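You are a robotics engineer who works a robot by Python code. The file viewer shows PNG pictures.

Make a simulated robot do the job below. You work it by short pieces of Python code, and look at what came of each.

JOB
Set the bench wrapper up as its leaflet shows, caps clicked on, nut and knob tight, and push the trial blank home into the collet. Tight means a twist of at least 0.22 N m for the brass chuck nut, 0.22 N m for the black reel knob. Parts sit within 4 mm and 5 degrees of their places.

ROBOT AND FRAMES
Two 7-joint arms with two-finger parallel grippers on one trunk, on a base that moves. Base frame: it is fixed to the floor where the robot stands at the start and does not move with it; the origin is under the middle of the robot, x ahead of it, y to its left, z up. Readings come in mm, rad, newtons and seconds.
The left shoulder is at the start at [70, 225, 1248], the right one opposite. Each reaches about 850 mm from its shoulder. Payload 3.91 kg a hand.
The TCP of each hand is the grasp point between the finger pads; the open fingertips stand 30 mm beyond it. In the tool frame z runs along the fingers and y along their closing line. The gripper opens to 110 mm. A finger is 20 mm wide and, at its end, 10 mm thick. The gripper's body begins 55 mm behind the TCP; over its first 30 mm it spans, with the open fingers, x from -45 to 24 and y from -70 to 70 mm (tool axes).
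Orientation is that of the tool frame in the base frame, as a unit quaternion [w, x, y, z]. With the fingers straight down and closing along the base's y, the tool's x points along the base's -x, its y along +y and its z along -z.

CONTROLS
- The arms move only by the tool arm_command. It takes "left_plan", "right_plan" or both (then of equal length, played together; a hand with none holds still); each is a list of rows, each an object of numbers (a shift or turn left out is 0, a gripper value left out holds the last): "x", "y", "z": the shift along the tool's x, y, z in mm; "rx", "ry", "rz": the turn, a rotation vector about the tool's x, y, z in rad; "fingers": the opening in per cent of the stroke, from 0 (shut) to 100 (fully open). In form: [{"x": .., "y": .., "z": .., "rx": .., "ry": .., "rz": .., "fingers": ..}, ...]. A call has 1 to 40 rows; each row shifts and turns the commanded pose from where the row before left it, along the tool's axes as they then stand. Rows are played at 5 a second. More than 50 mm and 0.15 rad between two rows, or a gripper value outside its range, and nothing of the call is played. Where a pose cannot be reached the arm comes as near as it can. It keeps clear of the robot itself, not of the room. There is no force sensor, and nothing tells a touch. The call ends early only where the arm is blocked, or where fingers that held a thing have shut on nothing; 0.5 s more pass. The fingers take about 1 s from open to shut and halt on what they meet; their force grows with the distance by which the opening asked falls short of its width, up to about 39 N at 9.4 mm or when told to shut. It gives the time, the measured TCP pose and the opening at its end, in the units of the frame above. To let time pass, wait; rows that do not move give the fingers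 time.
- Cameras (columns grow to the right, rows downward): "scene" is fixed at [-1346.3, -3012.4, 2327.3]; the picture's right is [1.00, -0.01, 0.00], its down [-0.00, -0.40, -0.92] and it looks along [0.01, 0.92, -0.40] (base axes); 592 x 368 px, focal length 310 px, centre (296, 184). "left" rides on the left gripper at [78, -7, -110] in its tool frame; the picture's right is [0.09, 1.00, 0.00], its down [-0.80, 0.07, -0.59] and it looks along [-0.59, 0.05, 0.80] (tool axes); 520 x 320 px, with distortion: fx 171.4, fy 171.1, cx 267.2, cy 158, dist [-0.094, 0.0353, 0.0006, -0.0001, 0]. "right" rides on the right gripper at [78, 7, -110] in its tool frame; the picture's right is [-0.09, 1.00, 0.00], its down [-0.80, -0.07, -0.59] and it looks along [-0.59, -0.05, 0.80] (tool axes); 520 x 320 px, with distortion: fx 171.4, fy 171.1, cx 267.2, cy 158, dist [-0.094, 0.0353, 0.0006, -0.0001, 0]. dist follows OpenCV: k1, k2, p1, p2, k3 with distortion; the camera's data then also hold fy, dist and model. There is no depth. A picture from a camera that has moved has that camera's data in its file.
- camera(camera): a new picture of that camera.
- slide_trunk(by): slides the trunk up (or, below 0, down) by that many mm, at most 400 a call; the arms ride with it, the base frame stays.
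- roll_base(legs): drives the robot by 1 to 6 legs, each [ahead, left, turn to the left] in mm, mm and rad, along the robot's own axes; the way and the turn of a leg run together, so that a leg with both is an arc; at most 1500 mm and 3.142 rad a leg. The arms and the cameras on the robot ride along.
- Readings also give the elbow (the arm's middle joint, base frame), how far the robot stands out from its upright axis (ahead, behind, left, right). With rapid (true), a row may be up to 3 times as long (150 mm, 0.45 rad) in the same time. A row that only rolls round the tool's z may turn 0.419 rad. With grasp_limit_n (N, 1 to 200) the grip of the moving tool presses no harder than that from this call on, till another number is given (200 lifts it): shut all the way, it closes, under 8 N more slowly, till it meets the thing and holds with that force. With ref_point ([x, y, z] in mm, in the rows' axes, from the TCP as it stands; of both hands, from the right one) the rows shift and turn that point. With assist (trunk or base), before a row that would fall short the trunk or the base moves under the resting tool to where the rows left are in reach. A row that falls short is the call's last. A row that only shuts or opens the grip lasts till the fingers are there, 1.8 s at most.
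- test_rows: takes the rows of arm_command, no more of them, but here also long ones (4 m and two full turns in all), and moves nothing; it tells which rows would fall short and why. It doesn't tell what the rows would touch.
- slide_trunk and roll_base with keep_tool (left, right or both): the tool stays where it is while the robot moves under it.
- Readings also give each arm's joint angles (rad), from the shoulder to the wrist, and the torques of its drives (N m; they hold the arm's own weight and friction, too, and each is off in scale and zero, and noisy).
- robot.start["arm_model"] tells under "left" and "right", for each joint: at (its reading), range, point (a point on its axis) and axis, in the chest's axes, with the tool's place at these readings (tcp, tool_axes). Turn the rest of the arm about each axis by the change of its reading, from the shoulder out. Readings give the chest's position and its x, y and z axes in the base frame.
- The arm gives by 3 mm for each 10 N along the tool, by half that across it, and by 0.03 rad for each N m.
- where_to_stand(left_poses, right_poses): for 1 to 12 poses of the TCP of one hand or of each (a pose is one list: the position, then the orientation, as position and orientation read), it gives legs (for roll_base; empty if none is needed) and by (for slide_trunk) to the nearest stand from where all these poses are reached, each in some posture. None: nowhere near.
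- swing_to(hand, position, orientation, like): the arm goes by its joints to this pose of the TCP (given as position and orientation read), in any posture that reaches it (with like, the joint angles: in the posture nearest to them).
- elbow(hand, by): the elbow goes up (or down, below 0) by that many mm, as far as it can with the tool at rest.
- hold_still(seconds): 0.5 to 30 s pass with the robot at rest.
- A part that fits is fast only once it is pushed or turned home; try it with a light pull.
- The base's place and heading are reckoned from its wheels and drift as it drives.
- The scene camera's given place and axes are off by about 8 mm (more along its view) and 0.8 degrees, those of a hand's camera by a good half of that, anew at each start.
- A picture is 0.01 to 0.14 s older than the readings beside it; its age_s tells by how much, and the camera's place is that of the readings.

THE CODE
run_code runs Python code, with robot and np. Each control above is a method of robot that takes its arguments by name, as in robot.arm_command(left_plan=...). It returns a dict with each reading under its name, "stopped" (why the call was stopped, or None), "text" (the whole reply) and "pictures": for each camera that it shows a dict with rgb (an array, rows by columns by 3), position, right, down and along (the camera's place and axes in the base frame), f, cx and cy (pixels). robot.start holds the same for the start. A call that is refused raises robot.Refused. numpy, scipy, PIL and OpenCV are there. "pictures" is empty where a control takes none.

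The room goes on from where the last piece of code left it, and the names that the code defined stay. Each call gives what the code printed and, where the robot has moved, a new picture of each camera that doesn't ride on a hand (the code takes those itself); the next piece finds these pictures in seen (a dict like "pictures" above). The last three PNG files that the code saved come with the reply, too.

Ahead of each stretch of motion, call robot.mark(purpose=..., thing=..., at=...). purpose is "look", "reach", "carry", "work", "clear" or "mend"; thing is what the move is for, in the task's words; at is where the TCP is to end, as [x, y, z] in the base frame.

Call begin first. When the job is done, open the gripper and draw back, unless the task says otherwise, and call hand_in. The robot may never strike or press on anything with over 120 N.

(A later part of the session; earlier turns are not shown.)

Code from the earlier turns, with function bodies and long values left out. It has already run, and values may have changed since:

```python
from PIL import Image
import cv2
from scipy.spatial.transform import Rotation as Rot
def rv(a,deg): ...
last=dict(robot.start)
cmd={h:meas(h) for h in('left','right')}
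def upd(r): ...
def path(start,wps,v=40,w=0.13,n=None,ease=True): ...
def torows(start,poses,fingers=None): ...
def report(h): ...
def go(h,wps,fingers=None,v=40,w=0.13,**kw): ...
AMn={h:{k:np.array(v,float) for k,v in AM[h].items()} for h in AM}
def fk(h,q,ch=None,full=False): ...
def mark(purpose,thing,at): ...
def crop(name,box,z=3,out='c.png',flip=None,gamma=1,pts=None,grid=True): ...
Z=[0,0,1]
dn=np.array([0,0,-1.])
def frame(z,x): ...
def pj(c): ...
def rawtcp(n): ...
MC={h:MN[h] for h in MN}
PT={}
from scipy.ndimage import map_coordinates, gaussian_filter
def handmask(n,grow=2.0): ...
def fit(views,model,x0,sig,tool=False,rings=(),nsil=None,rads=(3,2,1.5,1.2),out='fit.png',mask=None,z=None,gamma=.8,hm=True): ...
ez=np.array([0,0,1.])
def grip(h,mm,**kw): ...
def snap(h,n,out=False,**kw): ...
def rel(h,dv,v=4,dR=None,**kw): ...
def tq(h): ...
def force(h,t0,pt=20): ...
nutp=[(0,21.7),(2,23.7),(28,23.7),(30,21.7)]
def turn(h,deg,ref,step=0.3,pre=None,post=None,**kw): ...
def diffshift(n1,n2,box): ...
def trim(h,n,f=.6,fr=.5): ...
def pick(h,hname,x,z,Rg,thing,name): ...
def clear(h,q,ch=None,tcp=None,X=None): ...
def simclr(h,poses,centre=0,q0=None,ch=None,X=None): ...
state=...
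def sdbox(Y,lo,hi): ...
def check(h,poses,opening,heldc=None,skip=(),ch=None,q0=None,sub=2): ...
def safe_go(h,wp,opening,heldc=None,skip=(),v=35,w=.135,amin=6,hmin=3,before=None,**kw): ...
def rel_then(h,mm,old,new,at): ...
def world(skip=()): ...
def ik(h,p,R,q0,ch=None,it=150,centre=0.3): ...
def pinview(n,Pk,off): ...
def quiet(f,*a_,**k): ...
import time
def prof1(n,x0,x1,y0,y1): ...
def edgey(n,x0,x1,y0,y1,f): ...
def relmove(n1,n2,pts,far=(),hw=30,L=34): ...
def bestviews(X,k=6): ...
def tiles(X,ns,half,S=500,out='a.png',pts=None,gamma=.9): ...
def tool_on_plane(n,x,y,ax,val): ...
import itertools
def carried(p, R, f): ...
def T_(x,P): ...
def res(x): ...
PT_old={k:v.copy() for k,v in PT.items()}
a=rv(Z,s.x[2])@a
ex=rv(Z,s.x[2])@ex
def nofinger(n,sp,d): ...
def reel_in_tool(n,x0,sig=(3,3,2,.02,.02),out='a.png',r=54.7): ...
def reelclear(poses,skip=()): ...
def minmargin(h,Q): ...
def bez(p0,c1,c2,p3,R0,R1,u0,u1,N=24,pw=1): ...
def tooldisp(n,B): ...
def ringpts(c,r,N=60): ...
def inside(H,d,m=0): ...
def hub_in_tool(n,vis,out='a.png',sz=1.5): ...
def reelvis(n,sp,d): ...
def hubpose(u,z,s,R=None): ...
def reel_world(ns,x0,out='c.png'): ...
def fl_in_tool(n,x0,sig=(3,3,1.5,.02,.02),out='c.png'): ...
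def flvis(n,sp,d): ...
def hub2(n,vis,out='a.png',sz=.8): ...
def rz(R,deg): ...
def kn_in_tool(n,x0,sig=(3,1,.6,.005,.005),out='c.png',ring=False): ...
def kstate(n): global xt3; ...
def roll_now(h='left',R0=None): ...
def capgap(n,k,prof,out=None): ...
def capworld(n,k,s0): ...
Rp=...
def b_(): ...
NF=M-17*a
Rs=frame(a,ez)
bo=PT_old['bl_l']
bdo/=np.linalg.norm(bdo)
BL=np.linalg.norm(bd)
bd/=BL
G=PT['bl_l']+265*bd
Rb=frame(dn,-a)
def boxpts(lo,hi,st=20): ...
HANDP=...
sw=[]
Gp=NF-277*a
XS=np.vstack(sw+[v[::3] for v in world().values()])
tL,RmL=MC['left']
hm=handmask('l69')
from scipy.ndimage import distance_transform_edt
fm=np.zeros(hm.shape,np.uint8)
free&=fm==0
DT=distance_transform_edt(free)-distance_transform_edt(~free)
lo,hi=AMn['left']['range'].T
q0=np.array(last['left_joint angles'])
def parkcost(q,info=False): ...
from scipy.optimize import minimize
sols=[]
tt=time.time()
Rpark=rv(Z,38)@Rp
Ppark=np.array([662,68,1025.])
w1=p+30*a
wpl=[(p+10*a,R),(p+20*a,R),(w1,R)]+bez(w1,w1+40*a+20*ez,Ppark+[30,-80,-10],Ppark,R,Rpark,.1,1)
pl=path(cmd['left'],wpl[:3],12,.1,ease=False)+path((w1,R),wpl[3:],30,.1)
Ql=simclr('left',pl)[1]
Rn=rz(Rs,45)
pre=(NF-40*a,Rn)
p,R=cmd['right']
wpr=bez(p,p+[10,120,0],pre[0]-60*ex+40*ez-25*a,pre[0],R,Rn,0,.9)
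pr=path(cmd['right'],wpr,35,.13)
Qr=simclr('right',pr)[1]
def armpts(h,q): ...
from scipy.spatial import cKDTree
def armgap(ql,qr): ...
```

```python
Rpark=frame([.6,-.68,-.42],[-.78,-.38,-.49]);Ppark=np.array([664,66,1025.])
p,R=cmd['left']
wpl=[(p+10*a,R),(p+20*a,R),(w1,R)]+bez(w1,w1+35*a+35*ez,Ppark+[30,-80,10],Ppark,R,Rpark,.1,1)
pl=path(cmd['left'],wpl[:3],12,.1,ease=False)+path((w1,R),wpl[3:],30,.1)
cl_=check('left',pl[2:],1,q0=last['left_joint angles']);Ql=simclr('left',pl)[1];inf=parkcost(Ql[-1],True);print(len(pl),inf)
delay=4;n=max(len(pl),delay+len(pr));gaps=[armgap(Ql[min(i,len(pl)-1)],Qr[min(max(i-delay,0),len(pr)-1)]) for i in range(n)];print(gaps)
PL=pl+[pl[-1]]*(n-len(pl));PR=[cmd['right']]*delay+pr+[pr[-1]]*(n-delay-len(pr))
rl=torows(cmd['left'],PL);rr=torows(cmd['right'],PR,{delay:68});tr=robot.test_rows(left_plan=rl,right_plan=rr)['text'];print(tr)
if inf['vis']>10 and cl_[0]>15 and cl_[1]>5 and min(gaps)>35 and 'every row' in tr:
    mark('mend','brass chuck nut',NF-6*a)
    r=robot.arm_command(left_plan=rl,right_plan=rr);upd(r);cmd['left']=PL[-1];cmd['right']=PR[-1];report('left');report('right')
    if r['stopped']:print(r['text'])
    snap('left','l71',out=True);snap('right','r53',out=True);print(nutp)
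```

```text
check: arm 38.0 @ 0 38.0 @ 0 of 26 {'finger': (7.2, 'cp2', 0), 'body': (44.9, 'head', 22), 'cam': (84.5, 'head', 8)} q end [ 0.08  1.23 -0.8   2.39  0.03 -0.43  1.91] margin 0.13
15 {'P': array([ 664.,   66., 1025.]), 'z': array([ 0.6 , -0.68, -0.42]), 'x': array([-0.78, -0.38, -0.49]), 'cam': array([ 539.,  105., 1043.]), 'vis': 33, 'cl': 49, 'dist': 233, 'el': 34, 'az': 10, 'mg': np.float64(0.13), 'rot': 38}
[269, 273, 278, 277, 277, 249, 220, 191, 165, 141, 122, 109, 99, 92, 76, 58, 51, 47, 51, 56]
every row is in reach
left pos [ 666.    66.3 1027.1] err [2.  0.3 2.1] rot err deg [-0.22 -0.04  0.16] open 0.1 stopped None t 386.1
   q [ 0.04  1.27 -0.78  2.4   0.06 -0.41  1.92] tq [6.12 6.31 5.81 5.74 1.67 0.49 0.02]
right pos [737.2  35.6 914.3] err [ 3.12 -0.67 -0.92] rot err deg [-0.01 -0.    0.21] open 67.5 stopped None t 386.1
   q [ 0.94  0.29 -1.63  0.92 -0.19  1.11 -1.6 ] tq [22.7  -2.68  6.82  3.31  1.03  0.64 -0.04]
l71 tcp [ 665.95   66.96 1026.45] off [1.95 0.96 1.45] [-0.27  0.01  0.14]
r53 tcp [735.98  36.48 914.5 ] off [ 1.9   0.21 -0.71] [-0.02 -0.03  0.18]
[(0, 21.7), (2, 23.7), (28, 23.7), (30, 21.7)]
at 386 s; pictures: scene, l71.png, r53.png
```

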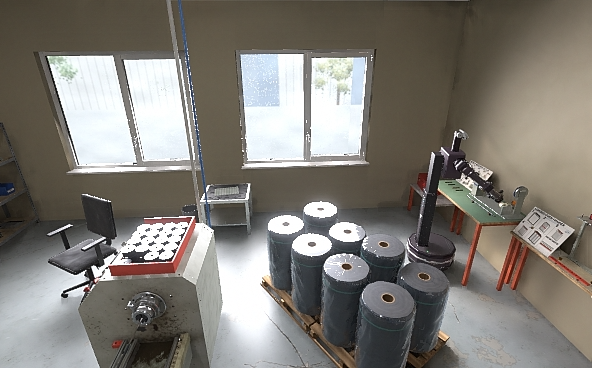

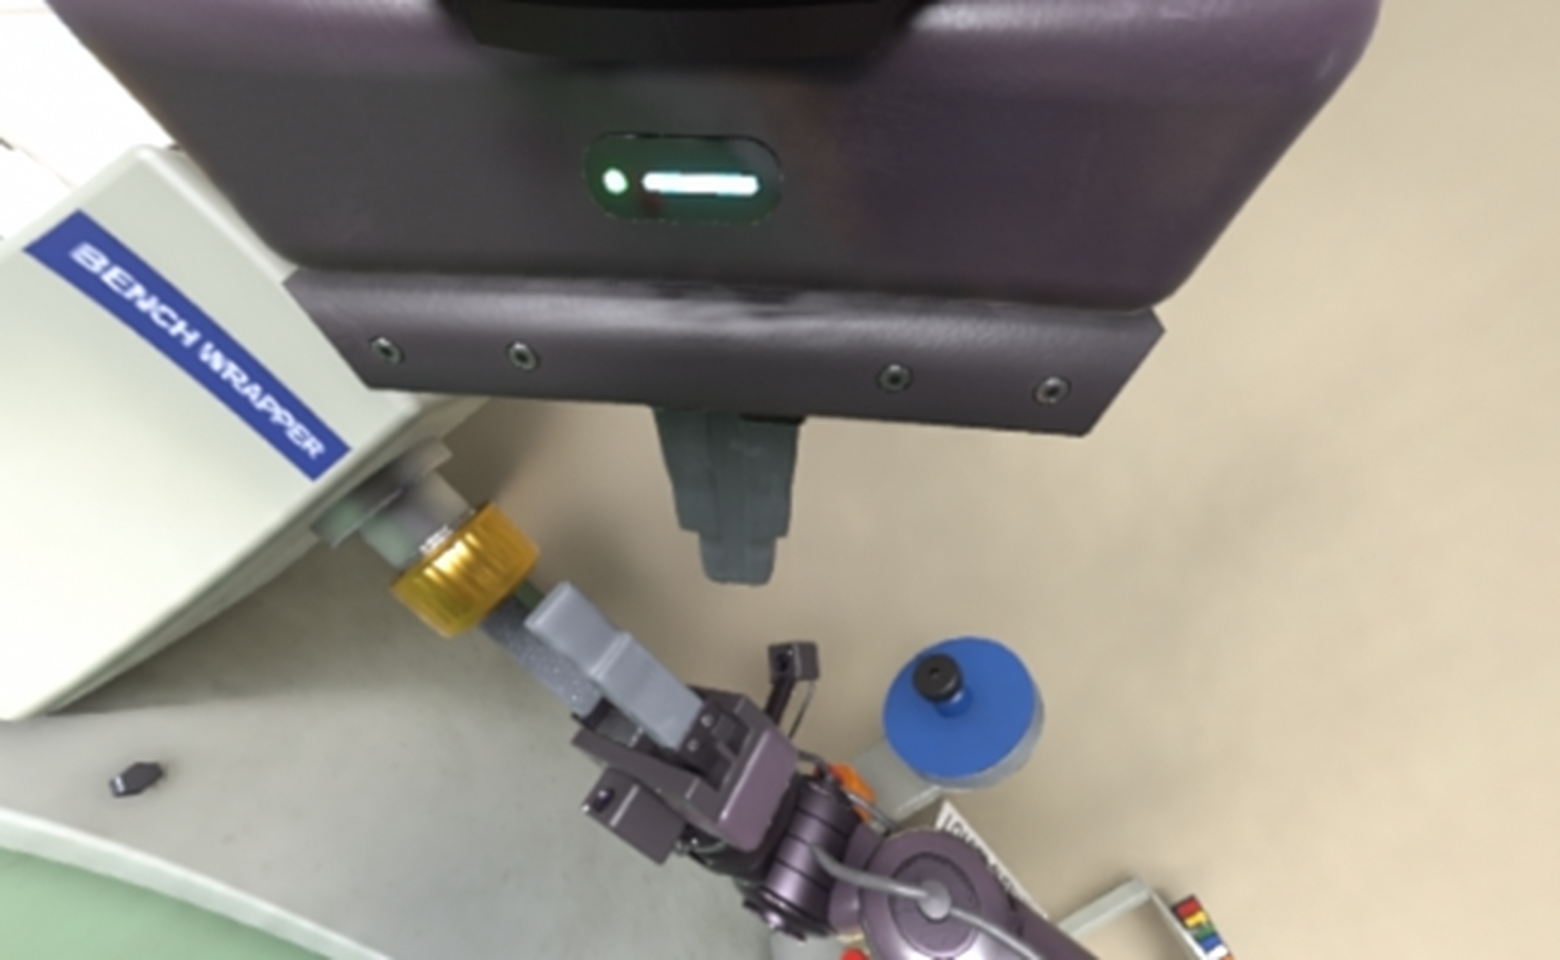

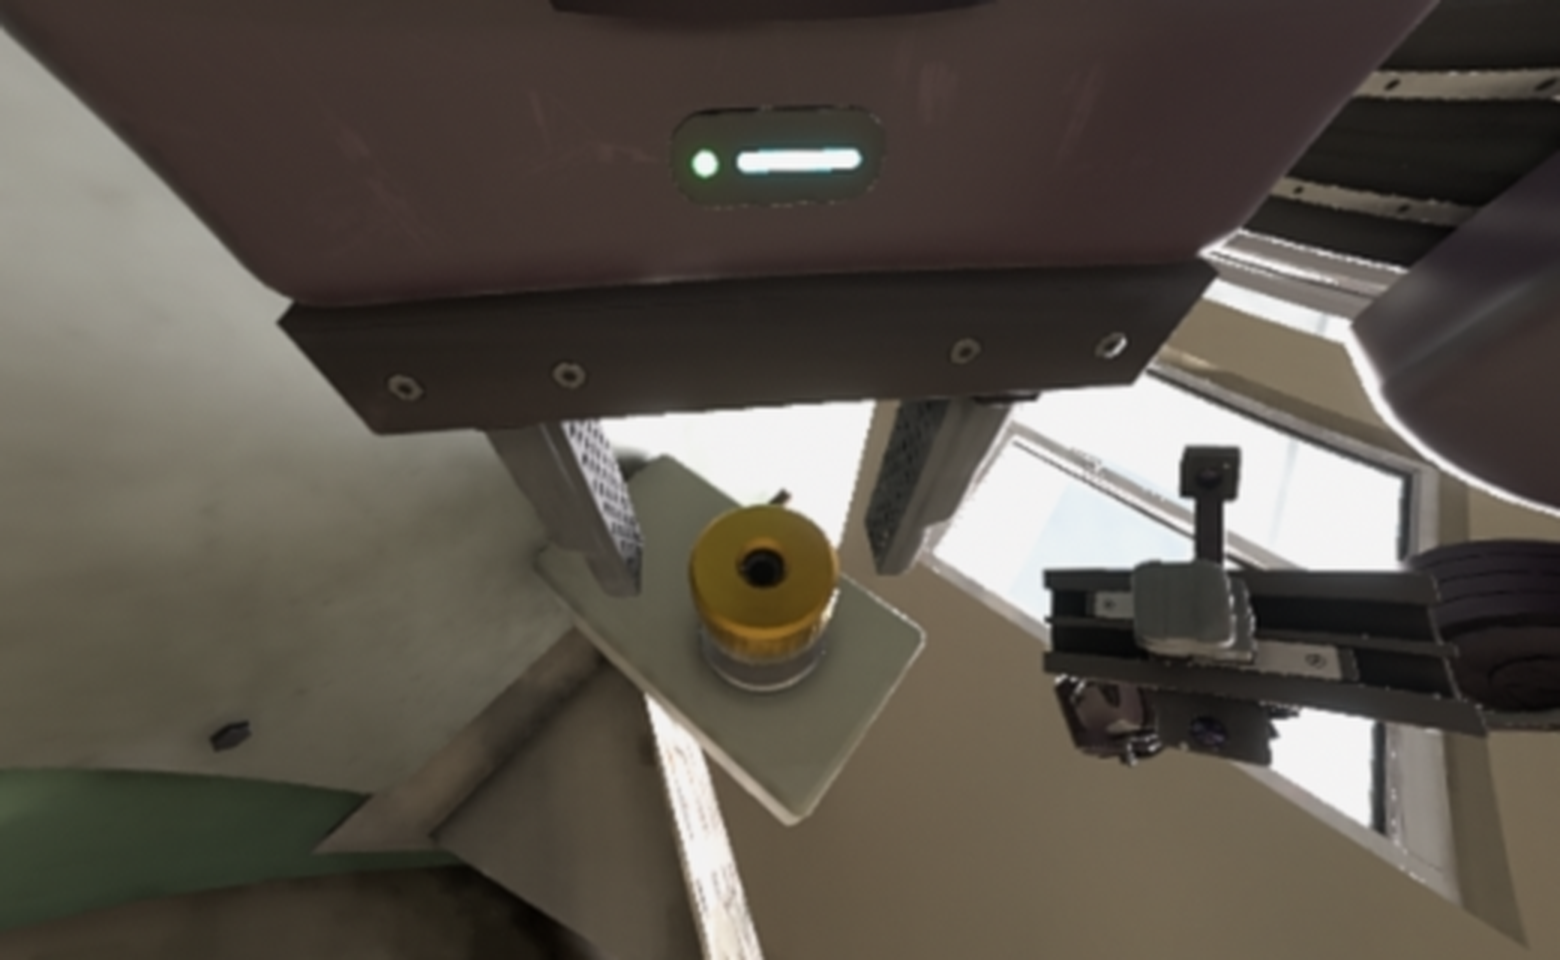

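```python
def nutfit(ns,out='a.png',sig=(3,3,3)):
    x=fit(ns,lambda x:(NF+x[0]*ex+x[1]*a+x[2]*ez,a,nutp),[0,0,0],sig,rads=(3,2,1.5,1),out=out,mask=nofinger);return NF+x[0]*ex+x[1]*a+x[2]*ez
N1=nutfit(['r53'],None);N2=nutfit(['l71'],None);N3=nutfit(['r53','l71']);print(N1,N2,N3)
if np.linalg.norm(N1-NF)<5:
    trim('right','r53',.4,.3)
    go('right',[((N1+N3)/2-6*a,Rn)],v=14);t0=tq('right');grip('right',0,grasp_limit_n=200);force('right',t0)
    snap('right','r54');snap('left','l72');P,R=rawtcp('r54');N4=nutfit(['r54'],None);print(N4,'nut in tool',R.T@(N4-P))
    mark('work','brass chuck nut',cmd['right'][0])
    turn('right',25,[0,0,0],step=.2)
    snap('right','r55');snap('left','l73')
    Image.fromarray(np.hstack([crop(n,(360,470,600,680),3,None) for n in('l72','l73')])).save('b.png')
    Image.fromarray(np.hstack([crop(n,(620,400,900,700),2.6,None,gamma=.7) for n in('r54','r55')])).save('c.png')
```

```text
fit [-1.53 -1.59 -1.14] sd [0.26 0.63 0.26] rms px 0.35
fit [-0.44 -0.58  0.09] sd [0.75 0.23 0.54] rms px 0.28
fit [-0.5  -0.86  0.05] sd [0.14 0.17 0.11] rms px 0.37
[730.4   74.54 914.07] [731.43  75.61 915.31] [731.38  75.33 915.27]
right pos [730.9  70.3 914.3] err [-0.33  1.36 -0.37] rot err deg [-0.01 -0.    0.21] open 67.5 stopped None t 387.4
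   q [ 0.92  0.24 -1.62  0.92 -0.18  1.06 -1.6 ] tq [21.02 -4.02  6.9   3.61  1.16  0.68 -0.12]
right pos [730.6  70.4 913.9] err [-0.63  1.46 -0.77] rot err deg [-0.12  0.25  0.25] open 47.2 stopped None t 388.6
   q [ 0.93  0.24 -1.62  0.92 -0.18  1.06 -1.6 ] tq [22.79 -2.63  7.35  3.34  1.03  0.3   0.02]
   force by hand (ex,a,z) [ 1.24 -0.79 -0.96] dtq7 0.14
r54 tcp [730.59  70.55 913.97] off [-0.63  1.61 -0.7 ] [-0.04  0.18  0.21]
l72 tcp [ 665.7    67.06 1026.42] off [1.7  1.06 1.42] [-0.28  0.02  0.14]
fit [-1.57 -0.64 -0.74] sd [0.34 0.52 0.27] rms px 0.24
[730.31  75.49 914.47] nut in tool [ 0.36 -0.35  4.94]
right pos [731.2  70.3 914.4] err [-0.03  1.36 -0.27] rot err deg [ 0.12 -1.53  0.1 ] open 47.9 stopped None t 389.7
   q [ 0.9   0.23 -1.54  0.9  -0.34  1.05 -1.32] tq [19.72 -1.94  6.34  3.81  0.    0.47  1.03]
r55 tcp [730.64  70.01 914.2 ] off [-0.59  1.07 -0.47] [ 0.11 -1.61  0.09]
l73 tcp [ 665.79   67.05 1026.43] off [1.79 1.05 1.43] [-0.33  0.04  0.05]
at 390 s; pictures: scene, a.png, b.png, c.png
```

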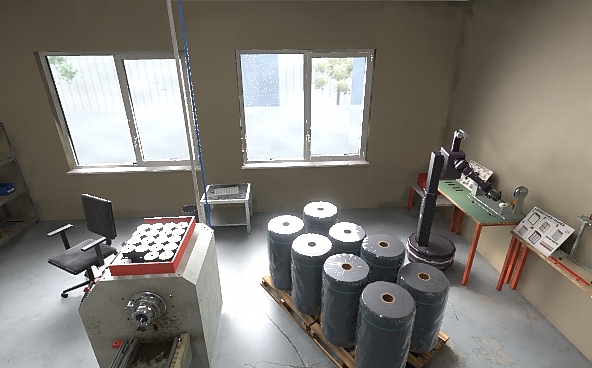

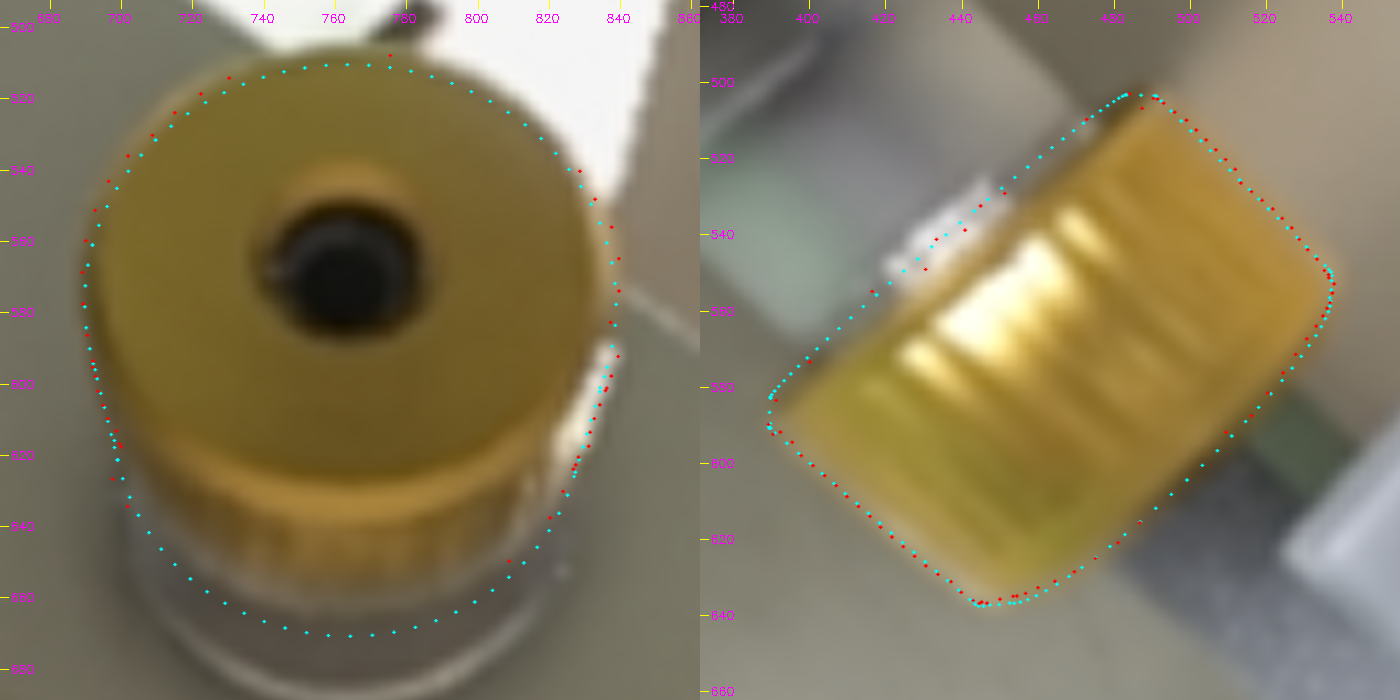

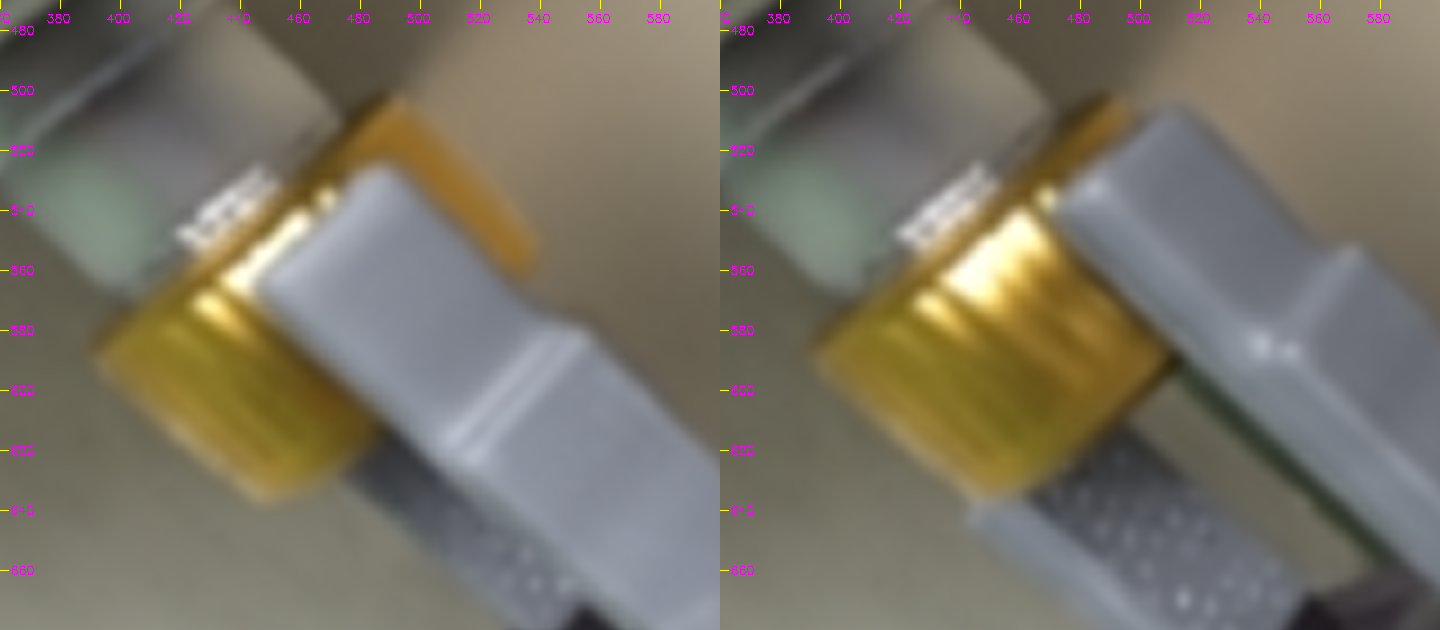

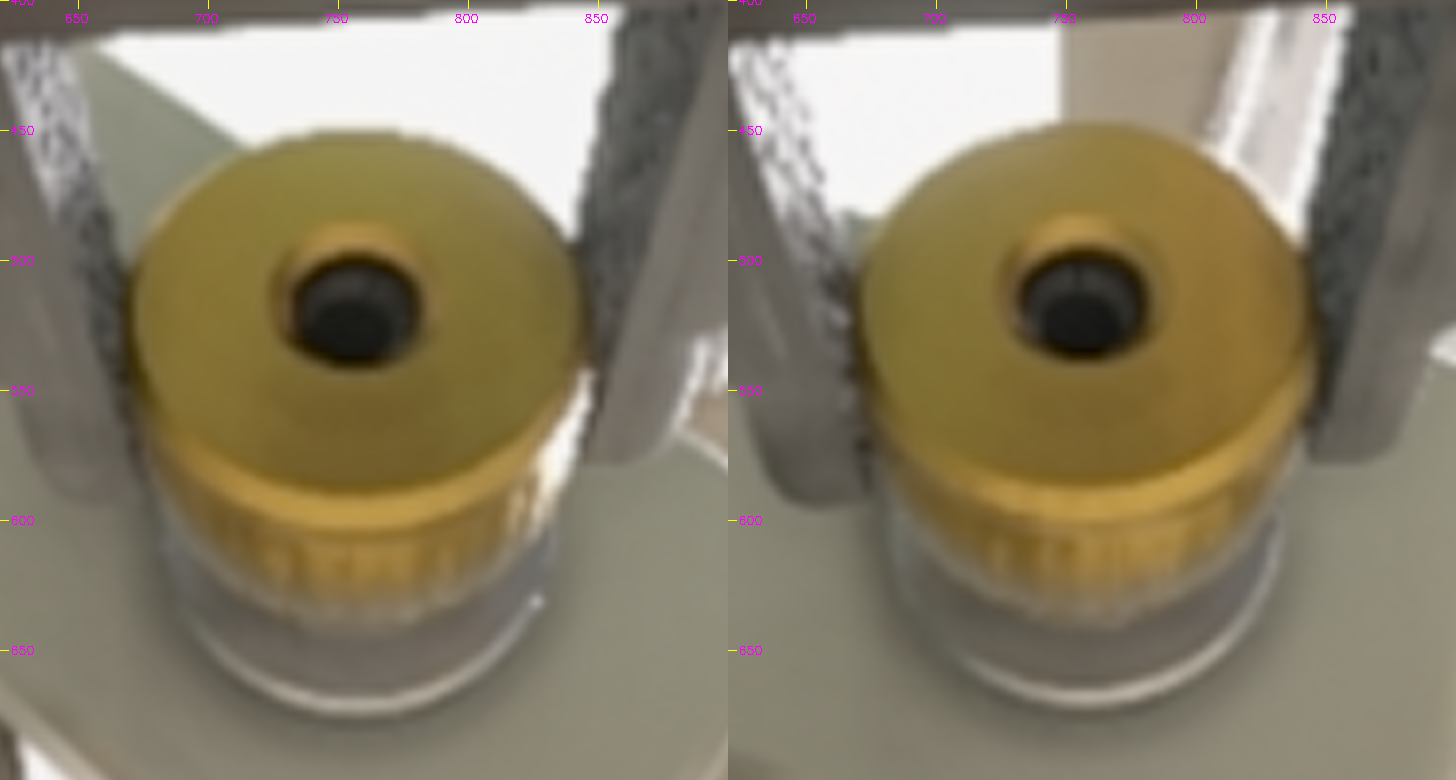

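```python
NF=np.array([730.8,75.4,914.7]);PT['mouth']=NF+17*a
p,R=cmd['right'];w1=p-34*a;tgt=G+[0,0,15];hov=tgt+[0,0,45];ql=np.array(last['left_joint angles'])
cands=[]
for dx,dz,dz2,u0 in itertools.product((30,70),(20,60),(30,80),(0,.15,.3)):
    wp=[(w1,R)]+bez(w1,w1-dx*ex+dz*ez-25*a,hov+[15,20,dz2],hov,R,Rb,u0,.97)
    poses=path(cmd['right'],wp,30,.13);Q=simclr('right',poses)[1]
    cands.append((round(minmargin('right',Q),2),(dx,dz,dz2,u0),Q[-1],len(poses),quiet(check,'right',poses[2:-1],60,q0=Q[1],sub=1),min(armgap(ql,q) for q in Q),wp))
cands.sort(key=lambda t:-min(min(t[4]),t[5]-20))
for c_ in cands[:12]:print(c_[:6])
```

```text
(np.float64(0.0), (70, 60, 80, 0.15), array([ 1.13,  0.59, -1.53,  1.86, -1.47, -0.41,  1.01]), 22, (np.float64(23.0), 25.2), 45)
(np.float64(0.0), (70, 60, 30, 0.15), array([ 1.13,  0.59, -1.53,  1.86, -1.47, -0.41,  1.02]), 22, (np.float64(22.0), 25.6), 48)
(np.float64(0.0), (30, 60, 80, 0.15), array([ 1.13,  0.59, -1.53,  1.86, -1.47, -0.41,  1.01]), 21, (np.float64(21.0), 30.7), 48)
(np.float64(0.0), (70, 60, 80, 0.3), array([ 1.13,  0.59, -1.53,  1.86, -1.47, -0.41,  1.01]), 23, (np.float64(21.0), 25.8), 48)
(np.float64(0.0), (70, 60, 30, 0), array([ 1.13,  0.59, -1.53,  1.86, -1.47, -0.41,  1.02]), 20, (np.float64(35.0), 20.3), 44)
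(np.float64(0.0), (30, 60, 30, 0), array([ 1.13,  0.59, -1.53,  1.86, -1.47, -0.41,  1.02]), 20, (np.float64(34.0), 20.2), 48)
(np.float64(0.0), (30, 60, 30, 0.15), array([ 1.13,  0.59, -1.53,  1.86, -1.47, -0.41,  1.01]), 21, (np.float64(20.0), 30.8), 48)
(np.float64(0.0), (70, 60, 80, 0), array([ 1.13,  0.59, -1.53,  1.86, -1.47, -0.41,  1.01]), 21, (np.float64(35.0), 19.4), 42)
(np.float64(0.0), (30, 60, 80, 0), array([ 1.13,  0.59, -1.53,  1.86, -1.47, -0.41,  1.01]), 21, (np.float64(33.0), 19.3), 48)
(np.float64(0.0), (70, 20, 80, 0.15), array([ 1.13,  0.59, -1.53,  1.86, -1.47, -0.41,  1.01]), 21, (np.float64(19.0), 30.2), 48)
(np.float64(0.0), (70, 20, 80, 0), array([ 1.13,  0.59, -1.53,  1.86, -1.47, -0.41,  1.01]), 20, (np.float64(33.0), 18.8), 48)
(np.float64(0.0), (70, 20, 30, 0), array([ 1.13,  0.59, -1.53,  1.86, -1.47, -0.41,  1.02]), 20, (np.float64(33.0), 18.2), 48)
at 390 s; pictures: none, as the robot has not moved
```

```python
wp=[(w1,R)]+bez(w1,w1-55*ex+55*ez-25*a,hov+[15,20,40],hov,R,Rb,.1,.97)
ok=safe_go('right',wp,66,v=30,w=.13,before=rel_then('right',66,'brass chuck nut','trial blank',tgt),fingers={6:40})
if ok:
    snap('right','r56',out=True);snap('left','l74',out=True)
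    def rodfit(ns,o,d,s0,s1,r,out='a.png',sig=(3,.5,.01,.002,.5),rads=(4,3,2,1.5,1),mask=None):
        x=fit(ns,lambda x:(o+x[0]*ex+x[1]*ez,d+x[2]*ex+x[3]*ez,[(s0,x[4]),(s1,x[4])]),[0,0,0,0,r],sig,rads=rads,out=out,mask=lambda n,sp,d_:(sp[:,1]>0)&nofinger(n,sp,d_)&(mask(n,sp,d_) if mask else True));print('yaw, pitch deg',np.degrees(x[2:4]));return x
    xb=rodfit(['r56'],G,a,-85,60,5.8)
```

```text
check: arm 23.0 @ 3 23.0 @ 3 of 42 {'finger': (5.5, 'head', 2), 'body': (35.0, 'plate', 0), 'cam': (65.1, 'cp1', 20)} q end [ 1.13  0.59 -1.53  1.86 -1.47 -0.41  1.01] margin 0.03
right pos [731.2  70.1 913.8] err [-0.03  1.16 -0.87] rot err deg [-0.17  0.28  0.05] open 65.6 stopped None t 390.8
   q [ 0.9   0.23 -1.53  0.9  -0.35  1.05 -1.3 ] tq [22.82 -3.83  6.88  3.79  0.81  0.75 -0.02]
right pos [ 591.7 -126.6  891.2] err [-0.57  0.66  0.49] rot err deg [-0.17  0.16  0.19] open 39.5 stopped None t 395.4
   q [ 1.16  0.59 -1.56  1.87 -1.46 -0.39  1.04] tq [18.75  0.77  8.46  3.15 -0.13  0.12 -0.04]
r56 tcp [ 591.15 -126.42  891.61] off [-1.12  0.84  0.9 ] [-0.11  0.12  0.23]
l74 tcp [ 665.59   66.7  1026.3 ] off [1.59 0.7  1.3 ] [-0.35  0.13  0.07]
fit [-1.92  0.01 -0.    0.    6.19] sd [0.04 0.5  0.   0.   0.04] rms px 0.26
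yaw, pitch deg [-0.26  0.01]
at 395 s; pictures: scene, r56.png, l74.png, a.png
```

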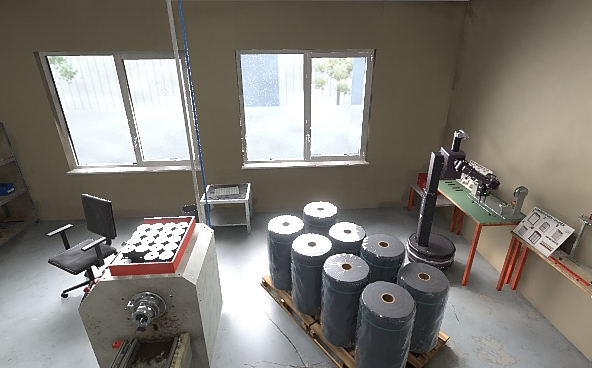

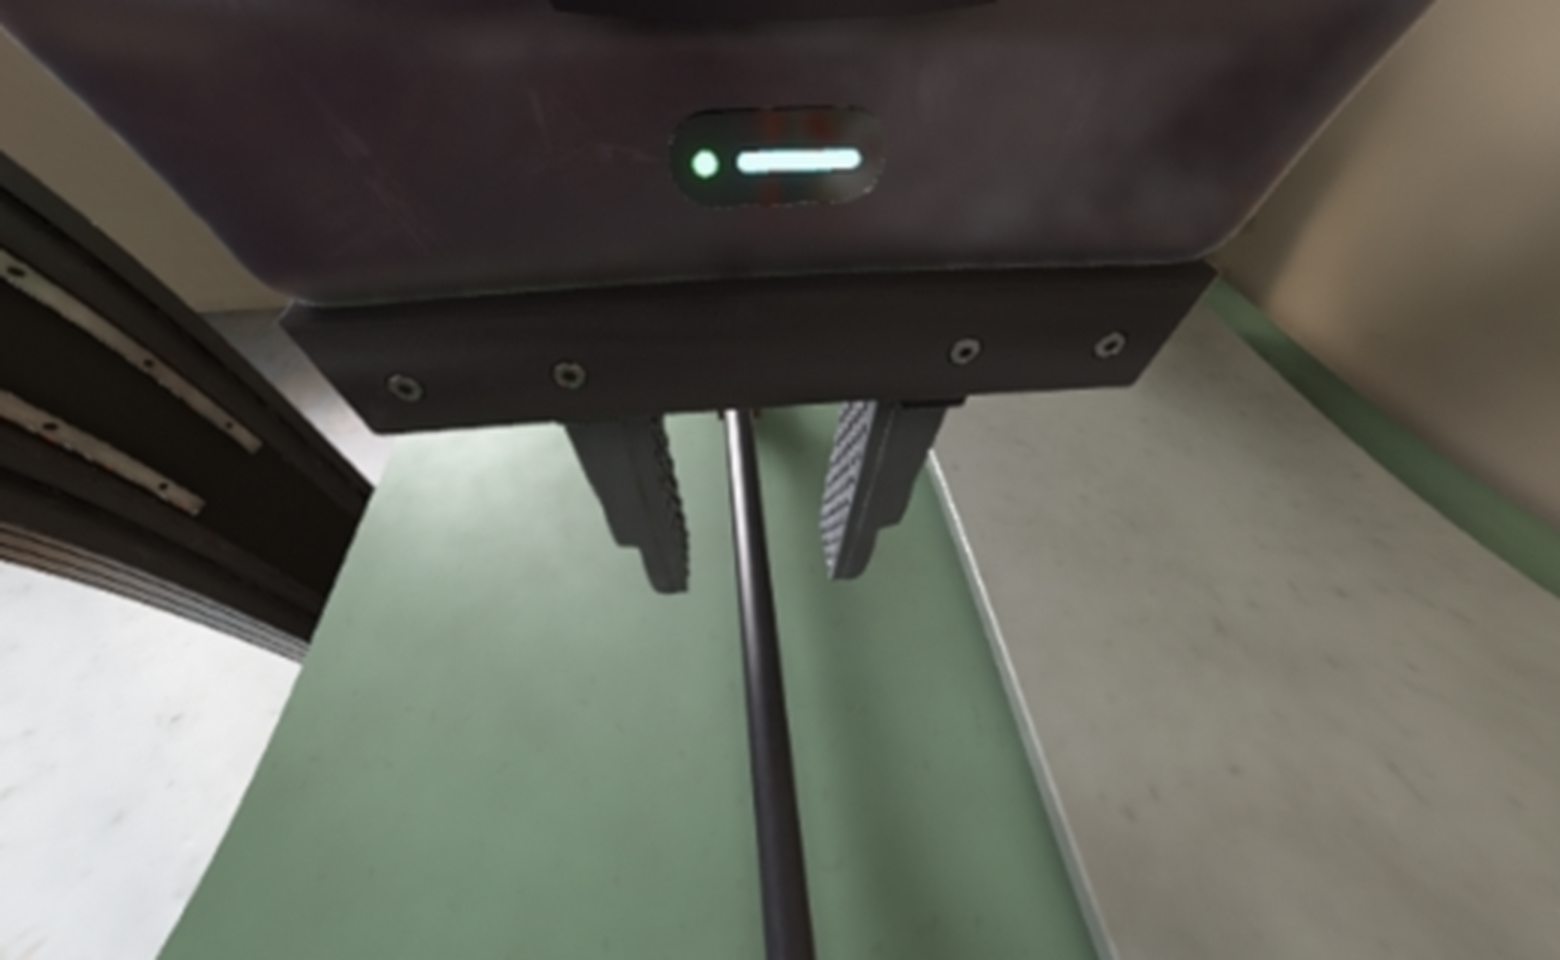

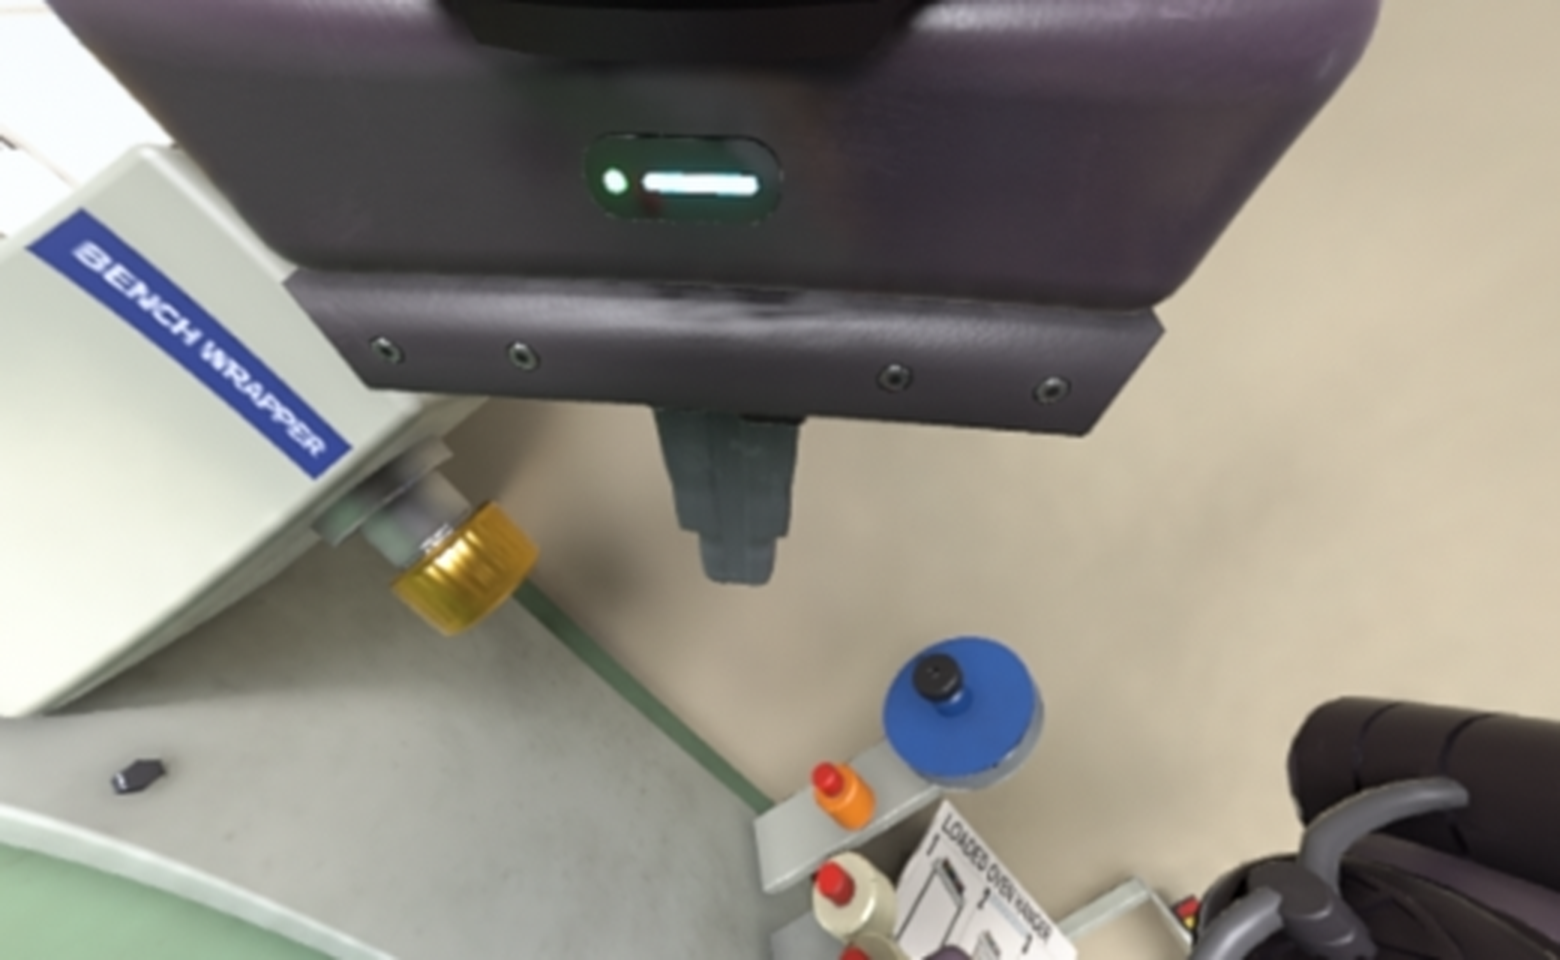

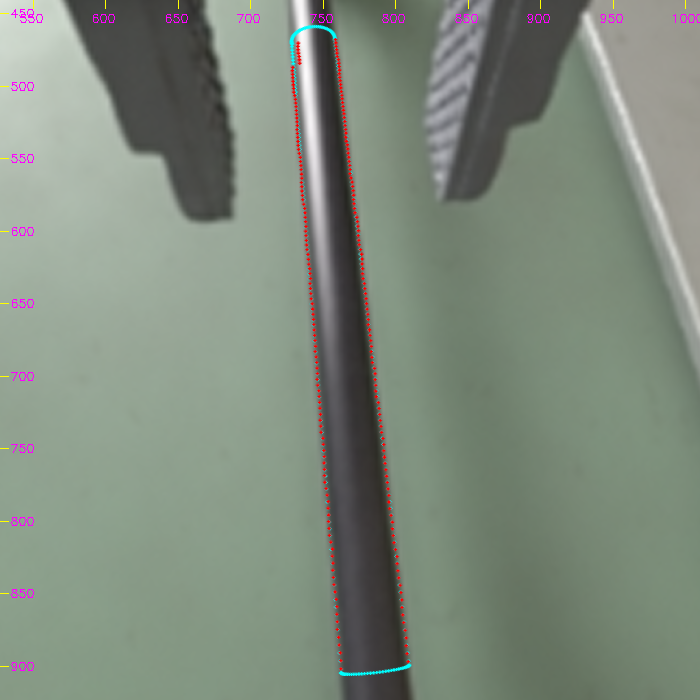

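```python
g=G-1.6*ex
pick('right','r56',g,845.8,Rb,'trial blank','r57')
def rod_in_tool(n,x0=(0,15,0,0),sig=(2,.5,.01,.002),s0=-80,s1=35,out='a.png'):
    x=fit([n],lambda x:(np.array([0,x[0],x[1]]),np.array([-1,x[2],x[3]]),[(s0,6.1),(s1,6.1)]),x0,sig,tool=True,rads=(3,2,1.5,1),out=out,mask=lambda n,sp,d_:(sp[:,1]>0)&nofinger(n,sp,d_));print('yaw, pitch deg',np.degrees(x[2:4]));return x
xb0=rod_in_tool('r57',out=None);Pg,Rg_=rawtcp('r57')
if 9<last['right_opening']<13:
    state['blank']='held';tg=tq('right')
    mark('carry','trial blank',NF-275*a+[0,0,15])
    rel('right',[0,0,30],v=10);snap('right','r58',out=True);xb1=rod_in_tool('r58',xb0,(2,.3,.01,.03));print(xb1-xb0)
    print(diffshift('r57','r58',(730,780,840,950)),diffshift('r57','r58',(715,415,775,470)))
    print(tq('right')-tg)
```

```text
right pos [ 591.4 -125.5  845.3] err [ 0.73  1.85 -0.5 ] rot err deg [-0.09  0.24 -0.29] open 39.5 stopped None t 396.7
   q [ 1.24  0.54 -1.81  1.8  -1.23 -0.36  1.  ] tq [18.07  0.08  7.53  2.61  0.06 -0.03 -0.06]
right pos [ 591.9 -125.   845.7] err [ 1.23  2.35 -0.1 ] rot err deg [-0.09  0.24 -0.13] open 12.3 stopped None t 397.6
   q [ 1.24  0.54 -1.8   1.8  -1.24 -0.36  1.  ] tq [18.29  0.29  7.2   3.55 -0.13  0.2   0.04]
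r57 tcp [ 591.32 -125.63  845.73] off [ 0.65  1.72 -0.07] [-0.12  0.25 -0.14]
fit [ 0.27 14.06  0.    0.  ] sd [0.09 0.62 0.   0.  ] rms px 0.13
yaw, pitch deg [0.22 0.02]
right pos [ 590.  -128.9  874.6] err [-0.67 -1.55 -1.2 ] rot err deg [-0.01  0.32 -0.13] open 12.3 stopped None t 398.8
   q [ 1.34  0.56 -1.84  1.87 -1.26 -0.3   1.07] tq [20.56 -0.75  8.73  2.12 -0.04  0.05 -0.07]
r58 tcp [ 589.33 -128.57  875.25] off [-1.34 -1.22 -0.55] [-0.    0.34 -0.15]
fit [ 0.22 14.05  0.    0.02] sd [0.08 0.29 0.   0.01] rms px 0.10
yaw, pitch deg [0.04 0.95]
[-0.05 -0.01 -0.    0.02]
(array([-0.6 ,  3.31], dtype=float32), 0.996) (array([ 2.49, 22.31], dtype=float32), 0.986)
[ 2.27 -1.04  1.53 -1.43  0.09 -0.15 -0.11]
at 399 s; pictures: scene, r58.png, a.png
```

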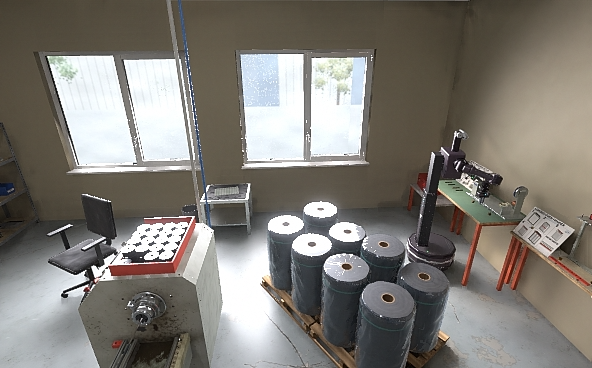

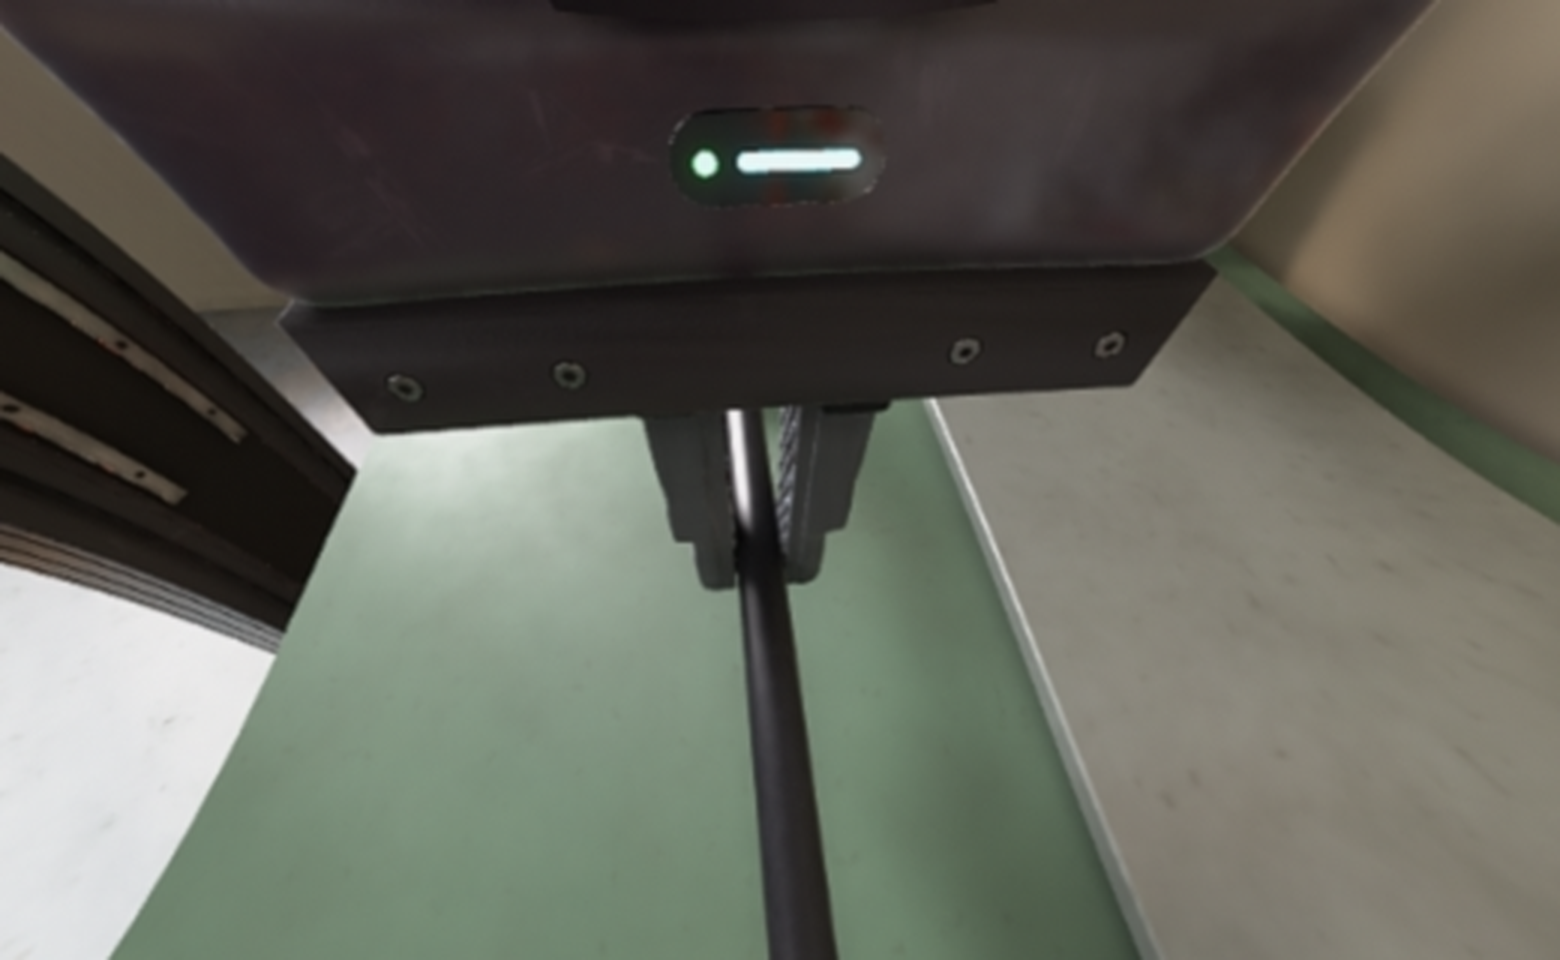

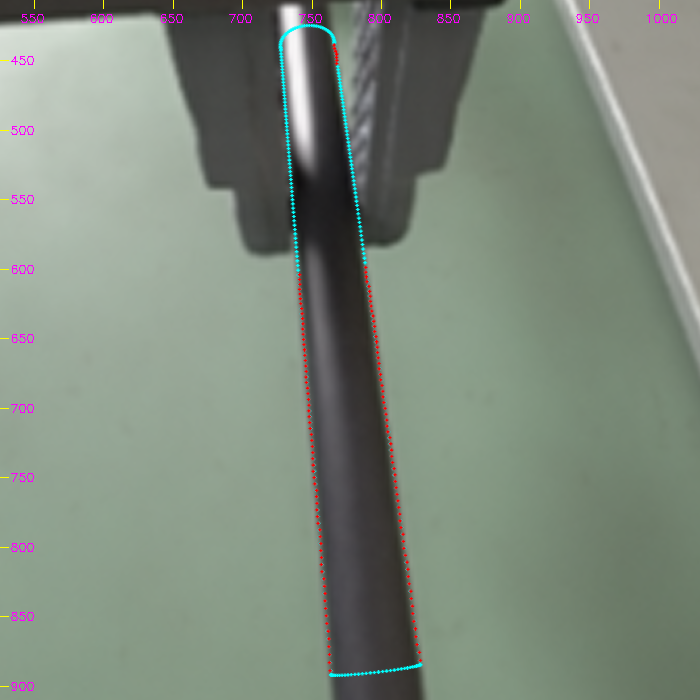

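```python
Lt=(PT['bl_l']-Pg)@a;print('tip ahead',Lt)
def rodclear(poses,skip=('blank',)):
    W=world(skip);X=np.vstack(list(W.values()));names=np.concatenate([[k]*len(v) for k,v in W.items()]);o=[]
    for p,R in poses:
        c=p+14.8*R[:,2];d=np.minimum(np.linalg.norm(X-(c-R[:,0]*np.clip((X-c)@-R[:,0],Lt-500,Lt-100)[:,None]),axis=1)-6.1,np.linalg.norm(X-(c-R[:,0]*np.clip((X-c)@-R[:,0],Lt-100,Lt)[:,None]),axis=1)-3);o.append((round(d.min()),str(names[d.argmin()])))
    return o
preb=NF-(Lt+12)*a+[0,0,14.8+8];p0=cmd['right'][0]
wp=bez(p0,p0+[5,-55,85],preb+[-25,-6,60],preb,Rb,Rb,0,1)
poses=path(cmd['right'],wp,22,.1);rc=rodclear(poses);print(rc);Q=simclr('right',poses)[1];print(min(armgap(np.array(last['left_joint angles']),q) for q in Q))
if min(r_[0] for r_ in rc[:-2])>9:
    ok=safe_go('right',wp,12,skip=('blank',),v=22)
    if ok:
        snap('right','r59',out=True);snap('left','l75',out=True);crop('l75',(400,480,720,760),3.2,'b.png',pts=np.array([NF-s_*a+[0,0,8] for s_ in range(12,112,10)]))
```

```text
tip ahead 263.31593038765453
[(96, 'bracket'), (90, 'w1'), (82, 'w1'), (73, 'w1'), (63, 'w1'), (52, 'w1'), (42, 'w1'), (33, 'w1'), (24, 'w1'), (14, 'head'), (9, 'w1'), (5, 'w1')]
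116
  check: arm 42.0 @ 23 42.0 @ 23 of 24 {'finger': (15.8, 'cp1', 23), 'body': (26.9, 'flange', 22), 'cam': (28.5, 'flange', 23)} q end [ 1.51  0.47 -1.79  1.33 -1.32  0.01  0.64] margin 0.21
right pos [ 748.3 -200.6  935.9] err [ 2.08 -1.12 -1.6 ] rot err deg [ 0.08  0.08 -0.13] open 12.3 stopped None t 401.7
   q [ 1.63  0.44 -1.98  1.38 -1.2   0.12  0.73] tq [27.62  0.5   9.25 -1.44 -0.06 -0.07  0.05]
r59 tcp [ 747.67 -200.19  936.46] off [ 1.45 -0.7  -1.04] [ 0.08  0.09 -0.06]
l75 tcp [ 665.16   64.99 1026.06] off [ 1.16 -1.01  1.06] [-0.3   0.06  0.04]
at 402 s; pictures: scene, r59.png, l75.png, b.png
```

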